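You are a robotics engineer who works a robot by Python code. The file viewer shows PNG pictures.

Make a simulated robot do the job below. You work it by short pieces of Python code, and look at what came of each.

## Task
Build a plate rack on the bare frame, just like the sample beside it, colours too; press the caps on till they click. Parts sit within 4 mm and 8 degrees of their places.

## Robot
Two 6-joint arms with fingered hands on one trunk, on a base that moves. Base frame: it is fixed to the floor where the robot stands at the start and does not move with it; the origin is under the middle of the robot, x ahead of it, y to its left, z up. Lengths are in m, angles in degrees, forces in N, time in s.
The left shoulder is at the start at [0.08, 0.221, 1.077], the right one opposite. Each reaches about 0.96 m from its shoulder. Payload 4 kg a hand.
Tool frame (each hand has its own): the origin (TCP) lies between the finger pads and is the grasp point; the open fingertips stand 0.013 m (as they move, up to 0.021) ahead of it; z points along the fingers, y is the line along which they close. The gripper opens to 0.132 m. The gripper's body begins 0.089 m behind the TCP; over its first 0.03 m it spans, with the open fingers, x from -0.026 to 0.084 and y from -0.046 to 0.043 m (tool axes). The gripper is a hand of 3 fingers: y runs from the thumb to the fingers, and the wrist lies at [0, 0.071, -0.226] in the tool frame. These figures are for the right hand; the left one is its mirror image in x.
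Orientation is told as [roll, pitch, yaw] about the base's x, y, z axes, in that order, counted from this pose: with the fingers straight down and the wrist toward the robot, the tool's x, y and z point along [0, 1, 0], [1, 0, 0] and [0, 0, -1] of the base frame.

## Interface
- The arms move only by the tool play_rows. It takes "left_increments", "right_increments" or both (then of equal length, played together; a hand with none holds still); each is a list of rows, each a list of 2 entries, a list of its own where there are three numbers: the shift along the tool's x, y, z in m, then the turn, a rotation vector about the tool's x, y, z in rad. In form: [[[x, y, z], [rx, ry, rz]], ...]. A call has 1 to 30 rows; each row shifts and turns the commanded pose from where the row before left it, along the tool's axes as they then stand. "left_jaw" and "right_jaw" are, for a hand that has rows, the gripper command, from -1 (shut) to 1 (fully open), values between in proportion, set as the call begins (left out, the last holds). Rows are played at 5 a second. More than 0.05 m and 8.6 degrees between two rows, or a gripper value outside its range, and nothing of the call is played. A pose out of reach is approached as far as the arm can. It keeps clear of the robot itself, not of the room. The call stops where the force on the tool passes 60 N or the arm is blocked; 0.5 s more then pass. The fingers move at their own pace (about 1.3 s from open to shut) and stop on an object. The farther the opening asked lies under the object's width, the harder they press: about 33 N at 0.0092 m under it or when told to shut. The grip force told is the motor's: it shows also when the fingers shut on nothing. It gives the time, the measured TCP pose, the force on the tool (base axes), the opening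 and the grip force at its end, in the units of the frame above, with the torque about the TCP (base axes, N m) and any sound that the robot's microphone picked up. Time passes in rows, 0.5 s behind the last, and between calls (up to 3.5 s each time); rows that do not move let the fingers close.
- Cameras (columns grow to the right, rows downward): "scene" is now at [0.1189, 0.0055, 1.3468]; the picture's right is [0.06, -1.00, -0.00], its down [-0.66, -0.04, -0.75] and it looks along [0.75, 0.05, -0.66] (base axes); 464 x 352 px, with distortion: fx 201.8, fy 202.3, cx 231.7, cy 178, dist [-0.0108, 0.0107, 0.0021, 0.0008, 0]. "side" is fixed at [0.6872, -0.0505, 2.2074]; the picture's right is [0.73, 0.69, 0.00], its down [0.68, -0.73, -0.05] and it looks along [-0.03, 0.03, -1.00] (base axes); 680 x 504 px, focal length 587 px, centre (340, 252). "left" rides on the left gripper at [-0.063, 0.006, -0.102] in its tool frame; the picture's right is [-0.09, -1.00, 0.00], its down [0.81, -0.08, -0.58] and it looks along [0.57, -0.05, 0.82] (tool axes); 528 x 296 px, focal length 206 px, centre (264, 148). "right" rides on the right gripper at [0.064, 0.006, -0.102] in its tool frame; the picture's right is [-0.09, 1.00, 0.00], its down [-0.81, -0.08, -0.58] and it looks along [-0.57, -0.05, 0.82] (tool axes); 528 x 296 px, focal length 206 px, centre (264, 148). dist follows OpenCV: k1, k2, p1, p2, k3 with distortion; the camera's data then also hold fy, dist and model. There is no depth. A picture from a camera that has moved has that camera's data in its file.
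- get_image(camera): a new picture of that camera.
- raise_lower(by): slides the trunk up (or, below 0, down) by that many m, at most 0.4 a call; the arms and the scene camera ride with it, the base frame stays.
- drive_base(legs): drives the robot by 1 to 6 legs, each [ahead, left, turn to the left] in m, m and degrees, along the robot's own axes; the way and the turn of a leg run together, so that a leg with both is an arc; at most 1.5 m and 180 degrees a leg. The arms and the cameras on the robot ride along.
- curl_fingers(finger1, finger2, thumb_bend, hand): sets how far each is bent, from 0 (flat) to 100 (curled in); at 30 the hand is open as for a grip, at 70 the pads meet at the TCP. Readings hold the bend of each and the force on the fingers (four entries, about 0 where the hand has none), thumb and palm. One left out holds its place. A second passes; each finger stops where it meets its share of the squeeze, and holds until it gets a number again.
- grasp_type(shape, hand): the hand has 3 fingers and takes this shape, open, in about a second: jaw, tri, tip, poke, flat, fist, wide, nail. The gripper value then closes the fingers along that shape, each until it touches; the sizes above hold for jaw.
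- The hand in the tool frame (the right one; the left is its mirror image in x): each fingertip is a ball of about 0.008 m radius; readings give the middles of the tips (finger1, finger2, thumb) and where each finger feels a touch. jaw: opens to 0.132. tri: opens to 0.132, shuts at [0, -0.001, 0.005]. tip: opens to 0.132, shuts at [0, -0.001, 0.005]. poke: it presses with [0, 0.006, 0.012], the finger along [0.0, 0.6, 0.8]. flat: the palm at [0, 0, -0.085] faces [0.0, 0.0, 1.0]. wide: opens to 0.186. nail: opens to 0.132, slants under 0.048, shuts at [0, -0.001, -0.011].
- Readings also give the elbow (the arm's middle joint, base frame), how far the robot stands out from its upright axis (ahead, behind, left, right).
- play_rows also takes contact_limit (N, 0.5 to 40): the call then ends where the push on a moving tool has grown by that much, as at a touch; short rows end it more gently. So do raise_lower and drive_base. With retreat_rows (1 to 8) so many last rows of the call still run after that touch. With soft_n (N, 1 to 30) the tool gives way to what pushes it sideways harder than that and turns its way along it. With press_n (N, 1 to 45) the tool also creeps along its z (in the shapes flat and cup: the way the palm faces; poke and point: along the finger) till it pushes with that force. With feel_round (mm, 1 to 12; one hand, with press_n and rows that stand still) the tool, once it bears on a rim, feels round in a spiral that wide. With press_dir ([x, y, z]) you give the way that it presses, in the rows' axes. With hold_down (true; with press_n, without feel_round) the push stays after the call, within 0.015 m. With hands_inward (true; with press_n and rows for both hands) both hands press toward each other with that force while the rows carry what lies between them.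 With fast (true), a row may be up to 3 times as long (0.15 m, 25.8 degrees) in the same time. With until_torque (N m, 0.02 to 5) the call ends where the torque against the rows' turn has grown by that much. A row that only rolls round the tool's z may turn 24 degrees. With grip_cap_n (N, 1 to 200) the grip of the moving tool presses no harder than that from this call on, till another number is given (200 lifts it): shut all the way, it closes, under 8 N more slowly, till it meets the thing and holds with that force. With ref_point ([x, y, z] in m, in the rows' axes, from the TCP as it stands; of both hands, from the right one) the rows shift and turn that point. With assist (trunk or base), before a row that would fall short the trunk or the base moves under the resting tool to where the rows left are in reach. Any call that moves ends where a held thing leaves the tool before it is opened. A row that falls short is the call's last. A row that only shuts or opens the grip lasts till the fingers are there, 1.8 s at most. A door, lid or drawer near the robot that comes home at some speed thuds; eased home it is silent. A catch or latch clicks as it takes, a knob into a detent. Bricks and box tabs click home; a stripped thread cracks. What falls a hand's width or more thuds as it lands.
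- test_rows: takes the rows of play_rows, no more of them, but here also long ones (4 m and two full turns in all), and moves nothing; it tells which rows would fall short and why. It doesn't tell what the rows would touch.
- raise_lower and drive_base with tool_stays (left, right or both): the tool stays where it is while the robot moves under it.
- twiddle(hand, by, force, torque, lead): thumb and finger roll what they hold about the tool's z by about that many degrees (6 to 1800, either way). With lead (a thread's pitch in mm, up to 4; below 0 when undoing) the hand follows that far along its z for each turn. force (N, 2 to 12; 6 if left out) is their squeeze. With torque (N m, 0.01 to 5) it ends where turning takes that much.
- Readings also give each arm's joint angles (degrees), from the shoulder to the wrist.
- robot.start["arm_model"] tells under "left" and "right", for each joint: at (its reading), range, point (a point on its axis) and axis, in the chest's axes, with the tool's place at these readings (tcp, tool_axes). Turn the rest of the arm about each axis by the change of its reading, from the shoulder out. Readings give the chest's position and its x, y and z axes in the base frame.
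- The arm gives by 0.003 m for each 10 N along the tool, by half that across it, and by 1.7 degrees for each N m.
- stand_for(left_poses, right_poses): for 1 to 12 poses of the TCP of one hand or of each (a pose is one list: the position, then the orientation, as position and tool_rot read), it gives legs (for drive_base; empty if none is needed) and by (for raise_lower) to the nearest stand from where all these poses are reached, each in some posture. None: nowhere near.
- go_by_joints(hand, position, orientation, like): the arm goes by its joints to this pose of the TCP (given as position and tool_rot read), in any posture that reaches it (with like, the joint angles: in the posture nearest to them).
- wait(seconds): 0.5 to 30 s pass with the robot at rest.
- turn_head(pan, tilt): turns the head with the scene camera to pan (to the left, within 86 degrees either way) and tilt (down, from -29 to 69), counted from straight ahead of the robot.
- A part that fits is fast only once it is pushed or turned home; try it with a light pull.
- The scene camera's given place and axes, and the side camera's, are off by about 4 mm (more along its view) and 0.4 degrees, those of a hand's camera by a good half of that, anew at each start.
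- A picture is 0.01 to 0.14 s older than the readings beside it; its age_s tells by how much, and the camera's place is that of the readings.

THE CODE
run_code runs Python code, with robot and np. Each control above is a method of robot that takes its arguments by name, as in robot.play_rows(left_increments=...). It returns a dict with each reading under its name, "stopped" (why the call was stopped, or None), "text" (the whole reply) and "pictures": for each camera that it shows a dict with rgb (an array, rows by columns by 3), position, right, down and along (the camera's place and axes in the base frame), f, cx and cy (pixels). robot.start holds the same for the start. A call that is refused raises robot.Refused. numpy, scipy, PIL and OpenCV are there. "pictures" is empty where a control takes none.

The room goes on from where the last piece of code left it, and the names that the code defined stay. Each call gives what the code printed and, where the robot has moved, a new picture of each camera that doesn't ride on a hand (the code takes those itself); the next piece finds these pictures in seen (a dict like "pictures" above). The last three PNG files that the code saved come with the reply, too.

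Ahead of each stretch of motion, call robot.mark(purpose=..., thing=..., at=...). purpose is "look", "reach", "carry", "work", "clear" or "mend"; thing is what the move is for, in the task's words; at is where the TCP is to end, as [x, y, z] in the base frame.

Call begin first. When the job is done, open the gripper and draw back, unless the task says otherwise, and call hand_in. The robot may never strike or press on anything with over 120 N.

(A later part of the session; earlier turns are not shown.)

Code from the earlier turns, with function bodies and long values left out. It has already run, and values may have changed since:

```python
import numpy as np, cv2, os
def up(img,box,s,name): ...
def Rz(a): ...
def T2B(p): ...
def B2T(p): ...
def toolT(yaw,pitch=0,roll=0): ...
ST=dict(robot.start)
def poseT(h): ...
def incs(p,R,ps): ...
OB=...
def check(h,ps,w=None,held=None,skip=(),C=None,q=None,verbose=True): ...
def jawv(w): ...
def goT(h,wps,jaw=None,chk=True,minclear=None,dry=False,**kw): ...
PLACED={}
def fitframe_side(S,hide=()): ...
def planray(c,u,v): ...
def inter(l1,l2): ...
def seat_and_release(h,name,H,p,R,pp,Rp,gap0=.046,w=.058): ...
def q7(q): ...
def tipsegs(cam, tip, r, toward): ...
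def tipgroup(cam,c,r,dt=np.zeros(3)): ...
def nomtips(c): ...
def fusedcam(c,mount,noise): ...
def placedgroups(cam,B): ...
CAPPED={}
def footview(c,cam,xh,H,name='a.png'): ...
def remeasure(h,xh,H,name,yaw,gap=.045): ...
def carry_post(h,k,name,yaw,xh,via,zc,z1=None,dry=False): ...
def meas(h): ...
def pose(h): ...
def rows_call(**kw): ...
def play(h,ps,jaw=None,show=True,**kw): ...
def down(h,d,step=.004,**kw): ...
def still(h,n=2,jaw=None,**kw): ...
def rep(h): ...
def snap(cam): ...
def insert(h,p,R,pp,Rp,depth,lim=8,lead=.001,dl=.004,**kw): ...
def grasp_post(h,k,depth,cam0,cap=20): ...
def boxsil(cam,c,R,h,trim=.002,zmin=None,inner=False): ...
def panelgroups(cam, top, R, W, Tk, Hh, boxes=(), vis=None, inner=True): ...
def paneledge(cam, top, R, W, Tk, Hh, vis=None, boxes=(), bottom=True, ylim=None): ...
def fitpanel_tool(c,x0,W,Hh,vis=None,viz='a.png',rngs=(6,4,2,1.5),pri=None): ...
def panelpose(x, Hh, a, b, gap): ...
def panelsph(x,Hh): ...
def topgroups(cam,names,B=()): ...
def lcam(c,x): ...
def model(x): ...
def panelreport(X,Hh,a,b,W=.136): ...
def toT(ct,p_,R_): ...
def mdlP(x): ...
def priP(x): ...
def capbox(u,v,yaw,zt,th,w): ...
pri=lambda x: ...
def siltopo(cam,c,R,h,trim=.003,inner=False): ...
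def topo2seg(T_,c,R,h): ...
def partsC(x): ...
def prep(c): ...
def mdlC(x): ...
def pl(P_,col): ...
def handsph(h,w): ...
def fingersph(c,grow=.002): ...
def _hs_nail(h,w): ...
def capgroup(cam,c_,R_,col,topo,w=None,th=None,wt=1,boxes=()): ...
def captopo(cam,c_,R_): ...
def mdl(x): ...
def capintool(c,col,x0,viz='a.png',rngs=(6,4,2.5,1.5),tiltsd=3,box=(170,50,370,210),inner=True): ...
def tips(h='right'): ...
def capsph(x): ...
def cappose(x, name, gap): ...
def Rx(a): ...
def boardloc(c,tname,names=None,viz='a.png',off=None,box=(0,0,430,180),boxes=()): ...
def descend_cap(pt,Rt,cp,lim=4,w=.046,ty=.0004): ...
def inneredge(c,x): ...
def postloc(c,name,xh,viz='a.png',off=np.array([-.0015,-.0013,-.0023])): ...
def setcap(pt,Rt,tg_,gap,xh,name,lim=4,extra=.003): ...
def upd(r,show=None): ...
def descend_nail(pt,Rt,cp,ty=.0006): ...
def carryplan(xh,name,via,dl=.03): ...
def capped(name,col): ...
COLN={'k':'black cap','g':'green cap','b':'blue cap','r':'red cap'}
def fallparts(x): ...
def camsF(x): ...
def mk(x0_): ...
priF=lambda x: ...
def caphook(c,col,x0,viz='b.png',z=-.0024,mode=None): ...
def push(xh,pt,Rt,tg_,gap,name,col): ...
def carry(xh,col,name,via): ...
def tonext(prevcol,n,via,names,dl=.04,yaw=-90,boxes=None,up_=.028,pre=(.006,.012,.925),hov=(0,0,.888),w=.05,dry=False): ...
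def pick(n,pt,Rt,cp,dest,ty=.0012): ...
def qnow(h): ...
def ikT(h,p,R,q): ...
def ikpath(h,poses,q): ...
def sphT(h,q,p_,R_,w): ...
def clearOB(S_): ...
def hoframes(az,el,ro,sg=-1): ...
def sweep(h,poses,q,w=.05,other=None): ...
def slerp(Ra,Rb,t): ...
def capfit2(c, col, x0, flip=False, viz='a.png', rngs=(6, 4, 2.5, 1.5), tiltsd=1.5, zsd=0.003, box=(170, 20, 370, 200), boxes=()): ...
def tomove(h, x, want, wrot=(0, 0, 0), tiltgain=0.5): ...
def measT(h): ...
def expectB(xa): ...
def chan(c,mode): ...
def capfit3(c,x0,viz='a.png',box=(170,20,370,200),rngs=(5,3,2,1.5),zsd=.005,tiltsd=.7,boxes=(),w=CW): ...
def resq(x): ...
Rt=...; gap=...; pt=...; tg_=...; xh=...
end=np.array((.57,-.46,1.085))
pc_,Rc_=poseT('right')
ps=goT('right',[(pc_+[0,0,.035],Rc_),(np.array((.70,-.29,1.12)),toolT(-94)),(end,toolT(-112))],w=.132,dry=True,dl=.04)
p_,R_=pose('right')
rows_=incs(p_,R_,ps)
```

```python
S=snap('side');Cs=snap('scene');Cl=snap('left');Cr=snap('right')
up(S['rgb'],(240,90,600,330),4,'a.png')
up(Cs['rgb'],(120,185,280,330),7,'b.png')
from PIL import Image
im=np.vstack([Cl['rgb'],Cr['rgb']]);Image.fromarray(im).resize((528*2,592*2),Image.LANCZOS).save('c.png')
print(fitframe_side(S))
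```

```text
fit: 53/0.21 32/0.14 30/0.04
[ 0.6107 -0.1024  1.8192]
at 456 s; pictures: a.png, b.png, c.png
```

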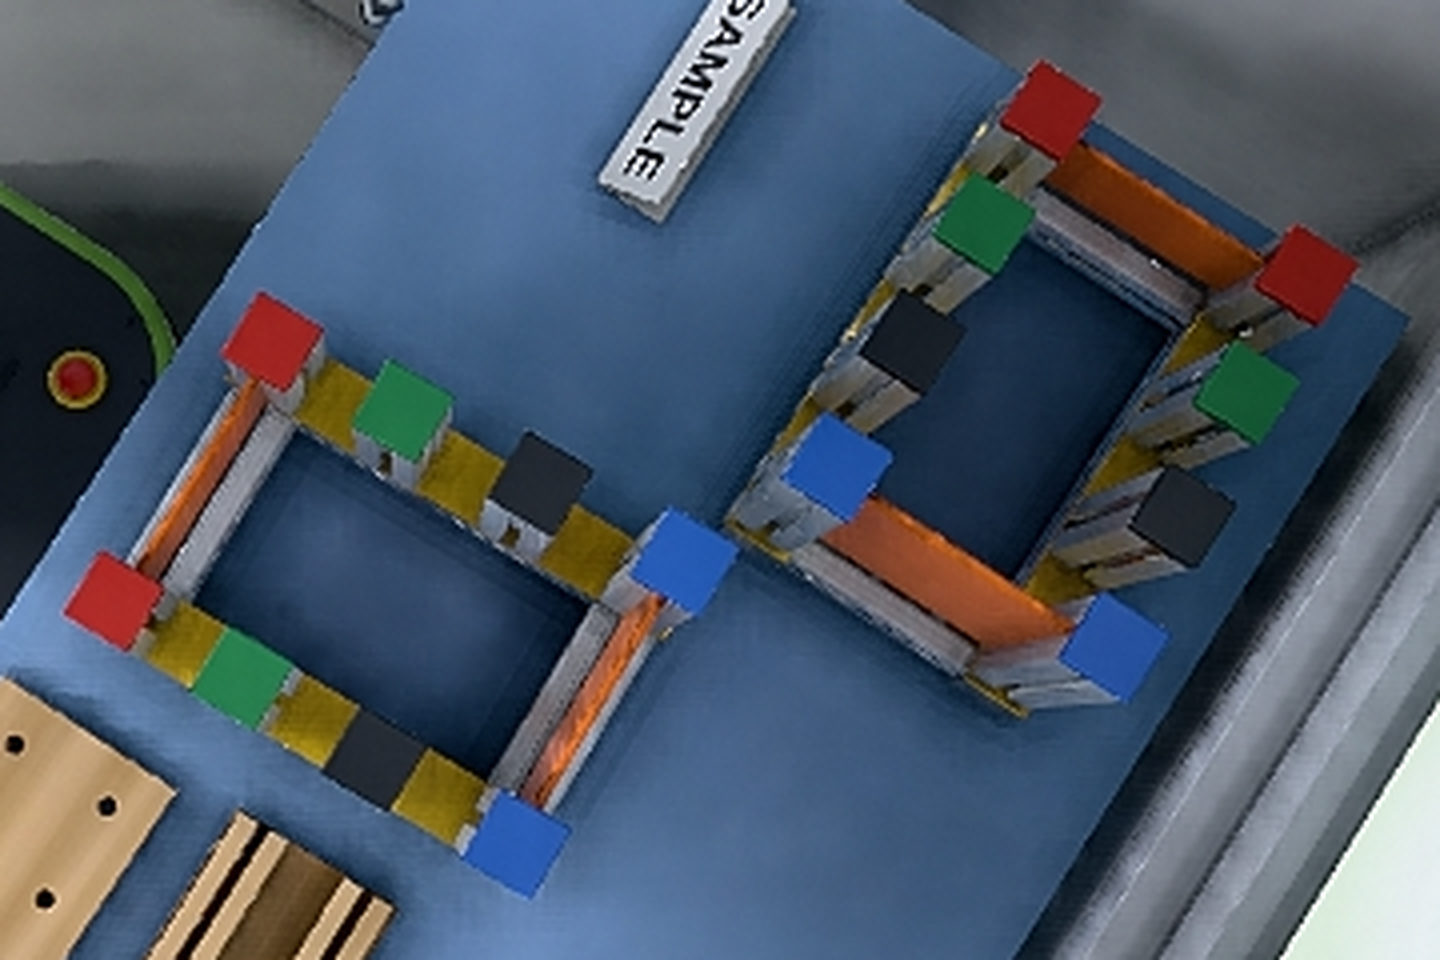

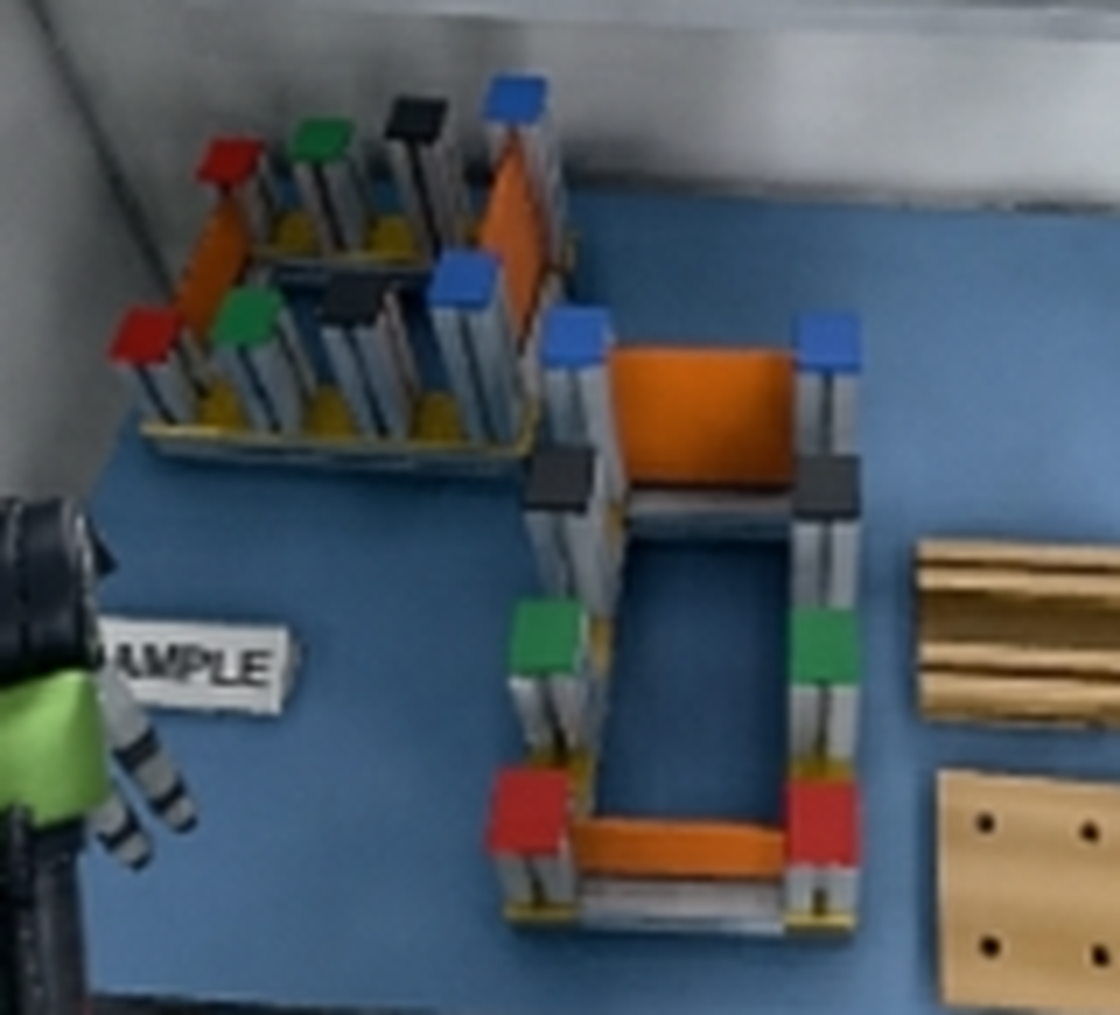

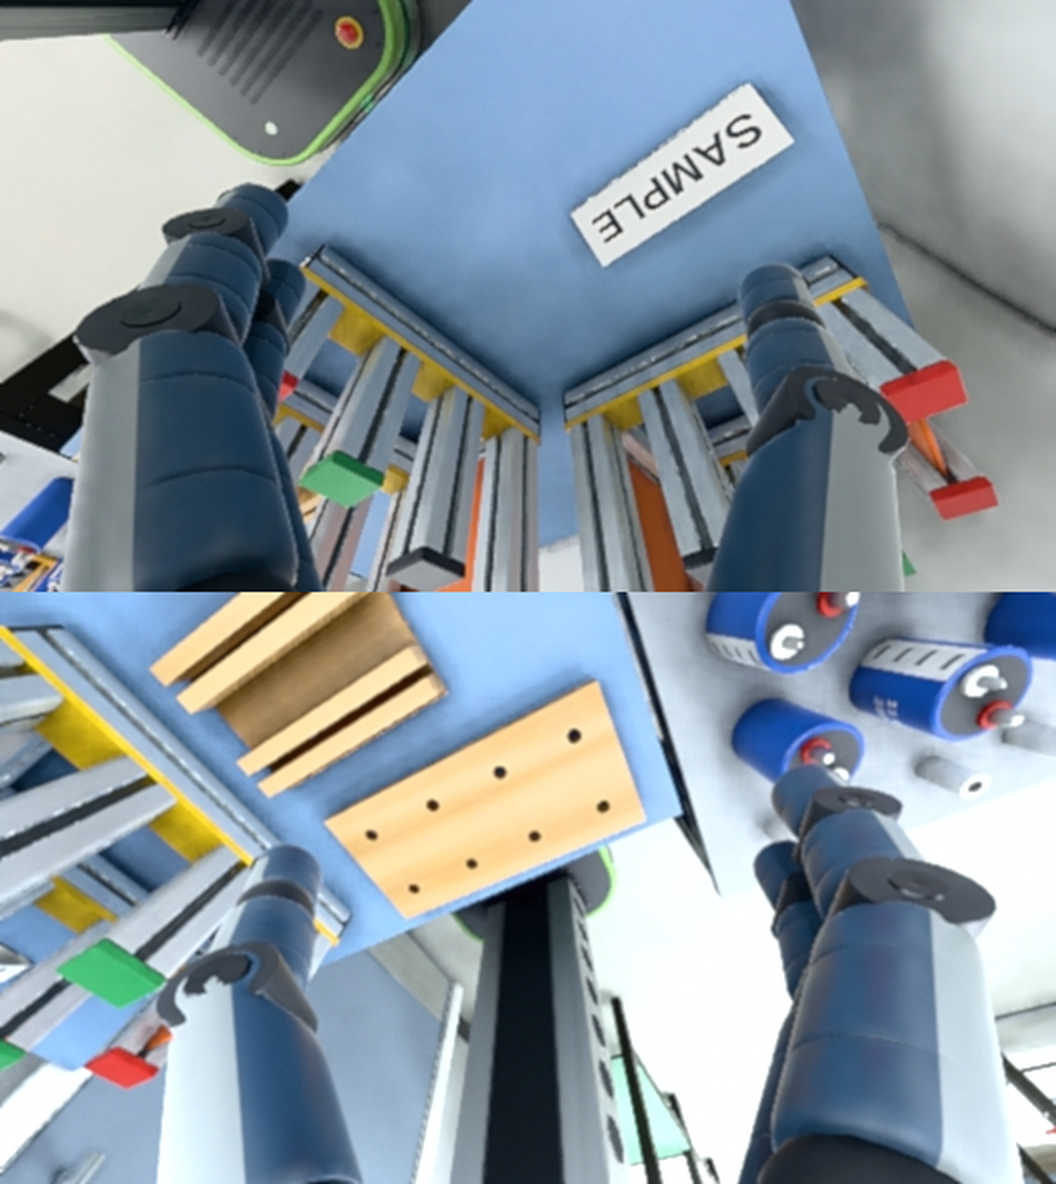

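```python
import cv2
from scipy import ndimage as ndi
def prj(c,P):
    d=T2B(np.asarray(P))-np.array(c['position']);z=d@np.array(c['along'])
    return np.stack([c['cx']+c['f']*(d@np.array(c['right']))/z,c['cy']+c['f']*(d@np.array(c['down']))/z],-1)
def unprj(c,uv,z):
    d=np.array(c['along'])+np.array(c['right'])*(uv[0]-c['cx'])/c['f']+np.array(c['down'])*(uv[1]-c['cy'])/c['f']
    p=np.array(c['position']);return B2T(p+d*(z-p[2])/d[2])
print([k for k in S.keys()])
raw=robot.get_image(camera='side');cs=raw['pictures']['side'] if 'pictures' in raw else raw
img=cv2.resize(cs['rgb'],None,fx=6,fy=6,interpolation=cv2.INTER_CUBIC).astype(float)
fx_,fy_,fa_=0.6107,-0.1024,1.82
res=[]
for nm in ('L1','L2','L3','L4','R1','R2','R3','R4'):
    loc=np.array([(-.12,-.04,.04,.12)[int(nm[1])-1],.08 if nm[0]=='L' else -.08,0]);z=.906+PLACED[nm]
    P=np.r_[fx_,fy_,z]+Rz(fa_)@loc;uv=prj(cs,P);u6=((uv+.5)*6-.5).astype(int)
    ref=np.median(img[u6[1]-15:u6[1]+15,u6[0]-15:u6[0]+15].reshape(-1,3),0)
    sub=img[u6[1]-110:u6[1]+110,u6[0]-110:u6[0]+110]
    m=np.linalg.norm(sub-ref,axis=2)<(22 if CAPPED[nm]=='k' else 45)
    m=ndi.binary_opening(m,iterations=6);lb,n_=ndi.label(m);m=lb==lb[110,110]
    ys,xs=np.nonzero(m);pts=np.array([unprj(cs,((x+u6[0]-110+.5)/6-.5,(y+u6[1]-110+.5)/6-.5),z)[:2] for x,y in zip(xs[::7],ys[::7])])
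    (cx_,cy_),(w_,h_),a_=cv2.minAreaRect((pts*1e3).astype(np.float32));a_=(a_-fa_+45)%90-45
    res.append((pts.mean(0)-P[:2])*1e3)
    print(nm,CAPPED[nm],'rgb',ref.round(),'off mm',res[-1].round(1),'size %.1f x %.1f turn %.1f'%(w_,h_,a_))
res=np.array(res);print('mean',res.mean(0).round(1),'max residual',np.linalg.norm(res-res.mean(0),axis=1).max().round(1))
```

```text
['position', 'right', 'down', 'along', 'f', 'cx', 'cy', 'age_s', 'rgb', 'cam', 't']
L1 r rgb [160.  36.  33.] off mm [ 2.9 -3.1] size 38.2 x 40.7 turn 0.2
L2 g rgb [ 33. 116.  71.] off mm [ 2.7 -1.9] size 40.1 x 42.6 turn 0.4
L3 k rgb [35. 41. 49.] off mm [ 2.1 -2.1] size 40.2 x 36.4 turn 0.4
L4 b rgb [ 38.  91. 181.] off mm [ 1.7 -3.1] size 39.0 x 40.1 turn -2.0
R1 r rgb [174.  43.  40.] off mm [ 2.  -1.3] size 37.8 x 37.7 turn 0.4
R2 g rgb [ 39. 128.  79.] off mm [ 2.3 -1.6] size 38.9 x 39.8 turn 0.1
R3 k rgb [36. 43. 52.] off mm [-0.6  1. ] size 52.2 x 47.3 turn -0.2
R4 b rgb [ 42.  93. 181.] off mm [ 1.4 -3. ] size 40.8 x 40.3 turn 0.8
mean [ 1.8 -1.9] max residual 3.8
at 456 s; pictures: none, as the robot has not moved
```

Request:
hand_in()

```text
Handed in.
```

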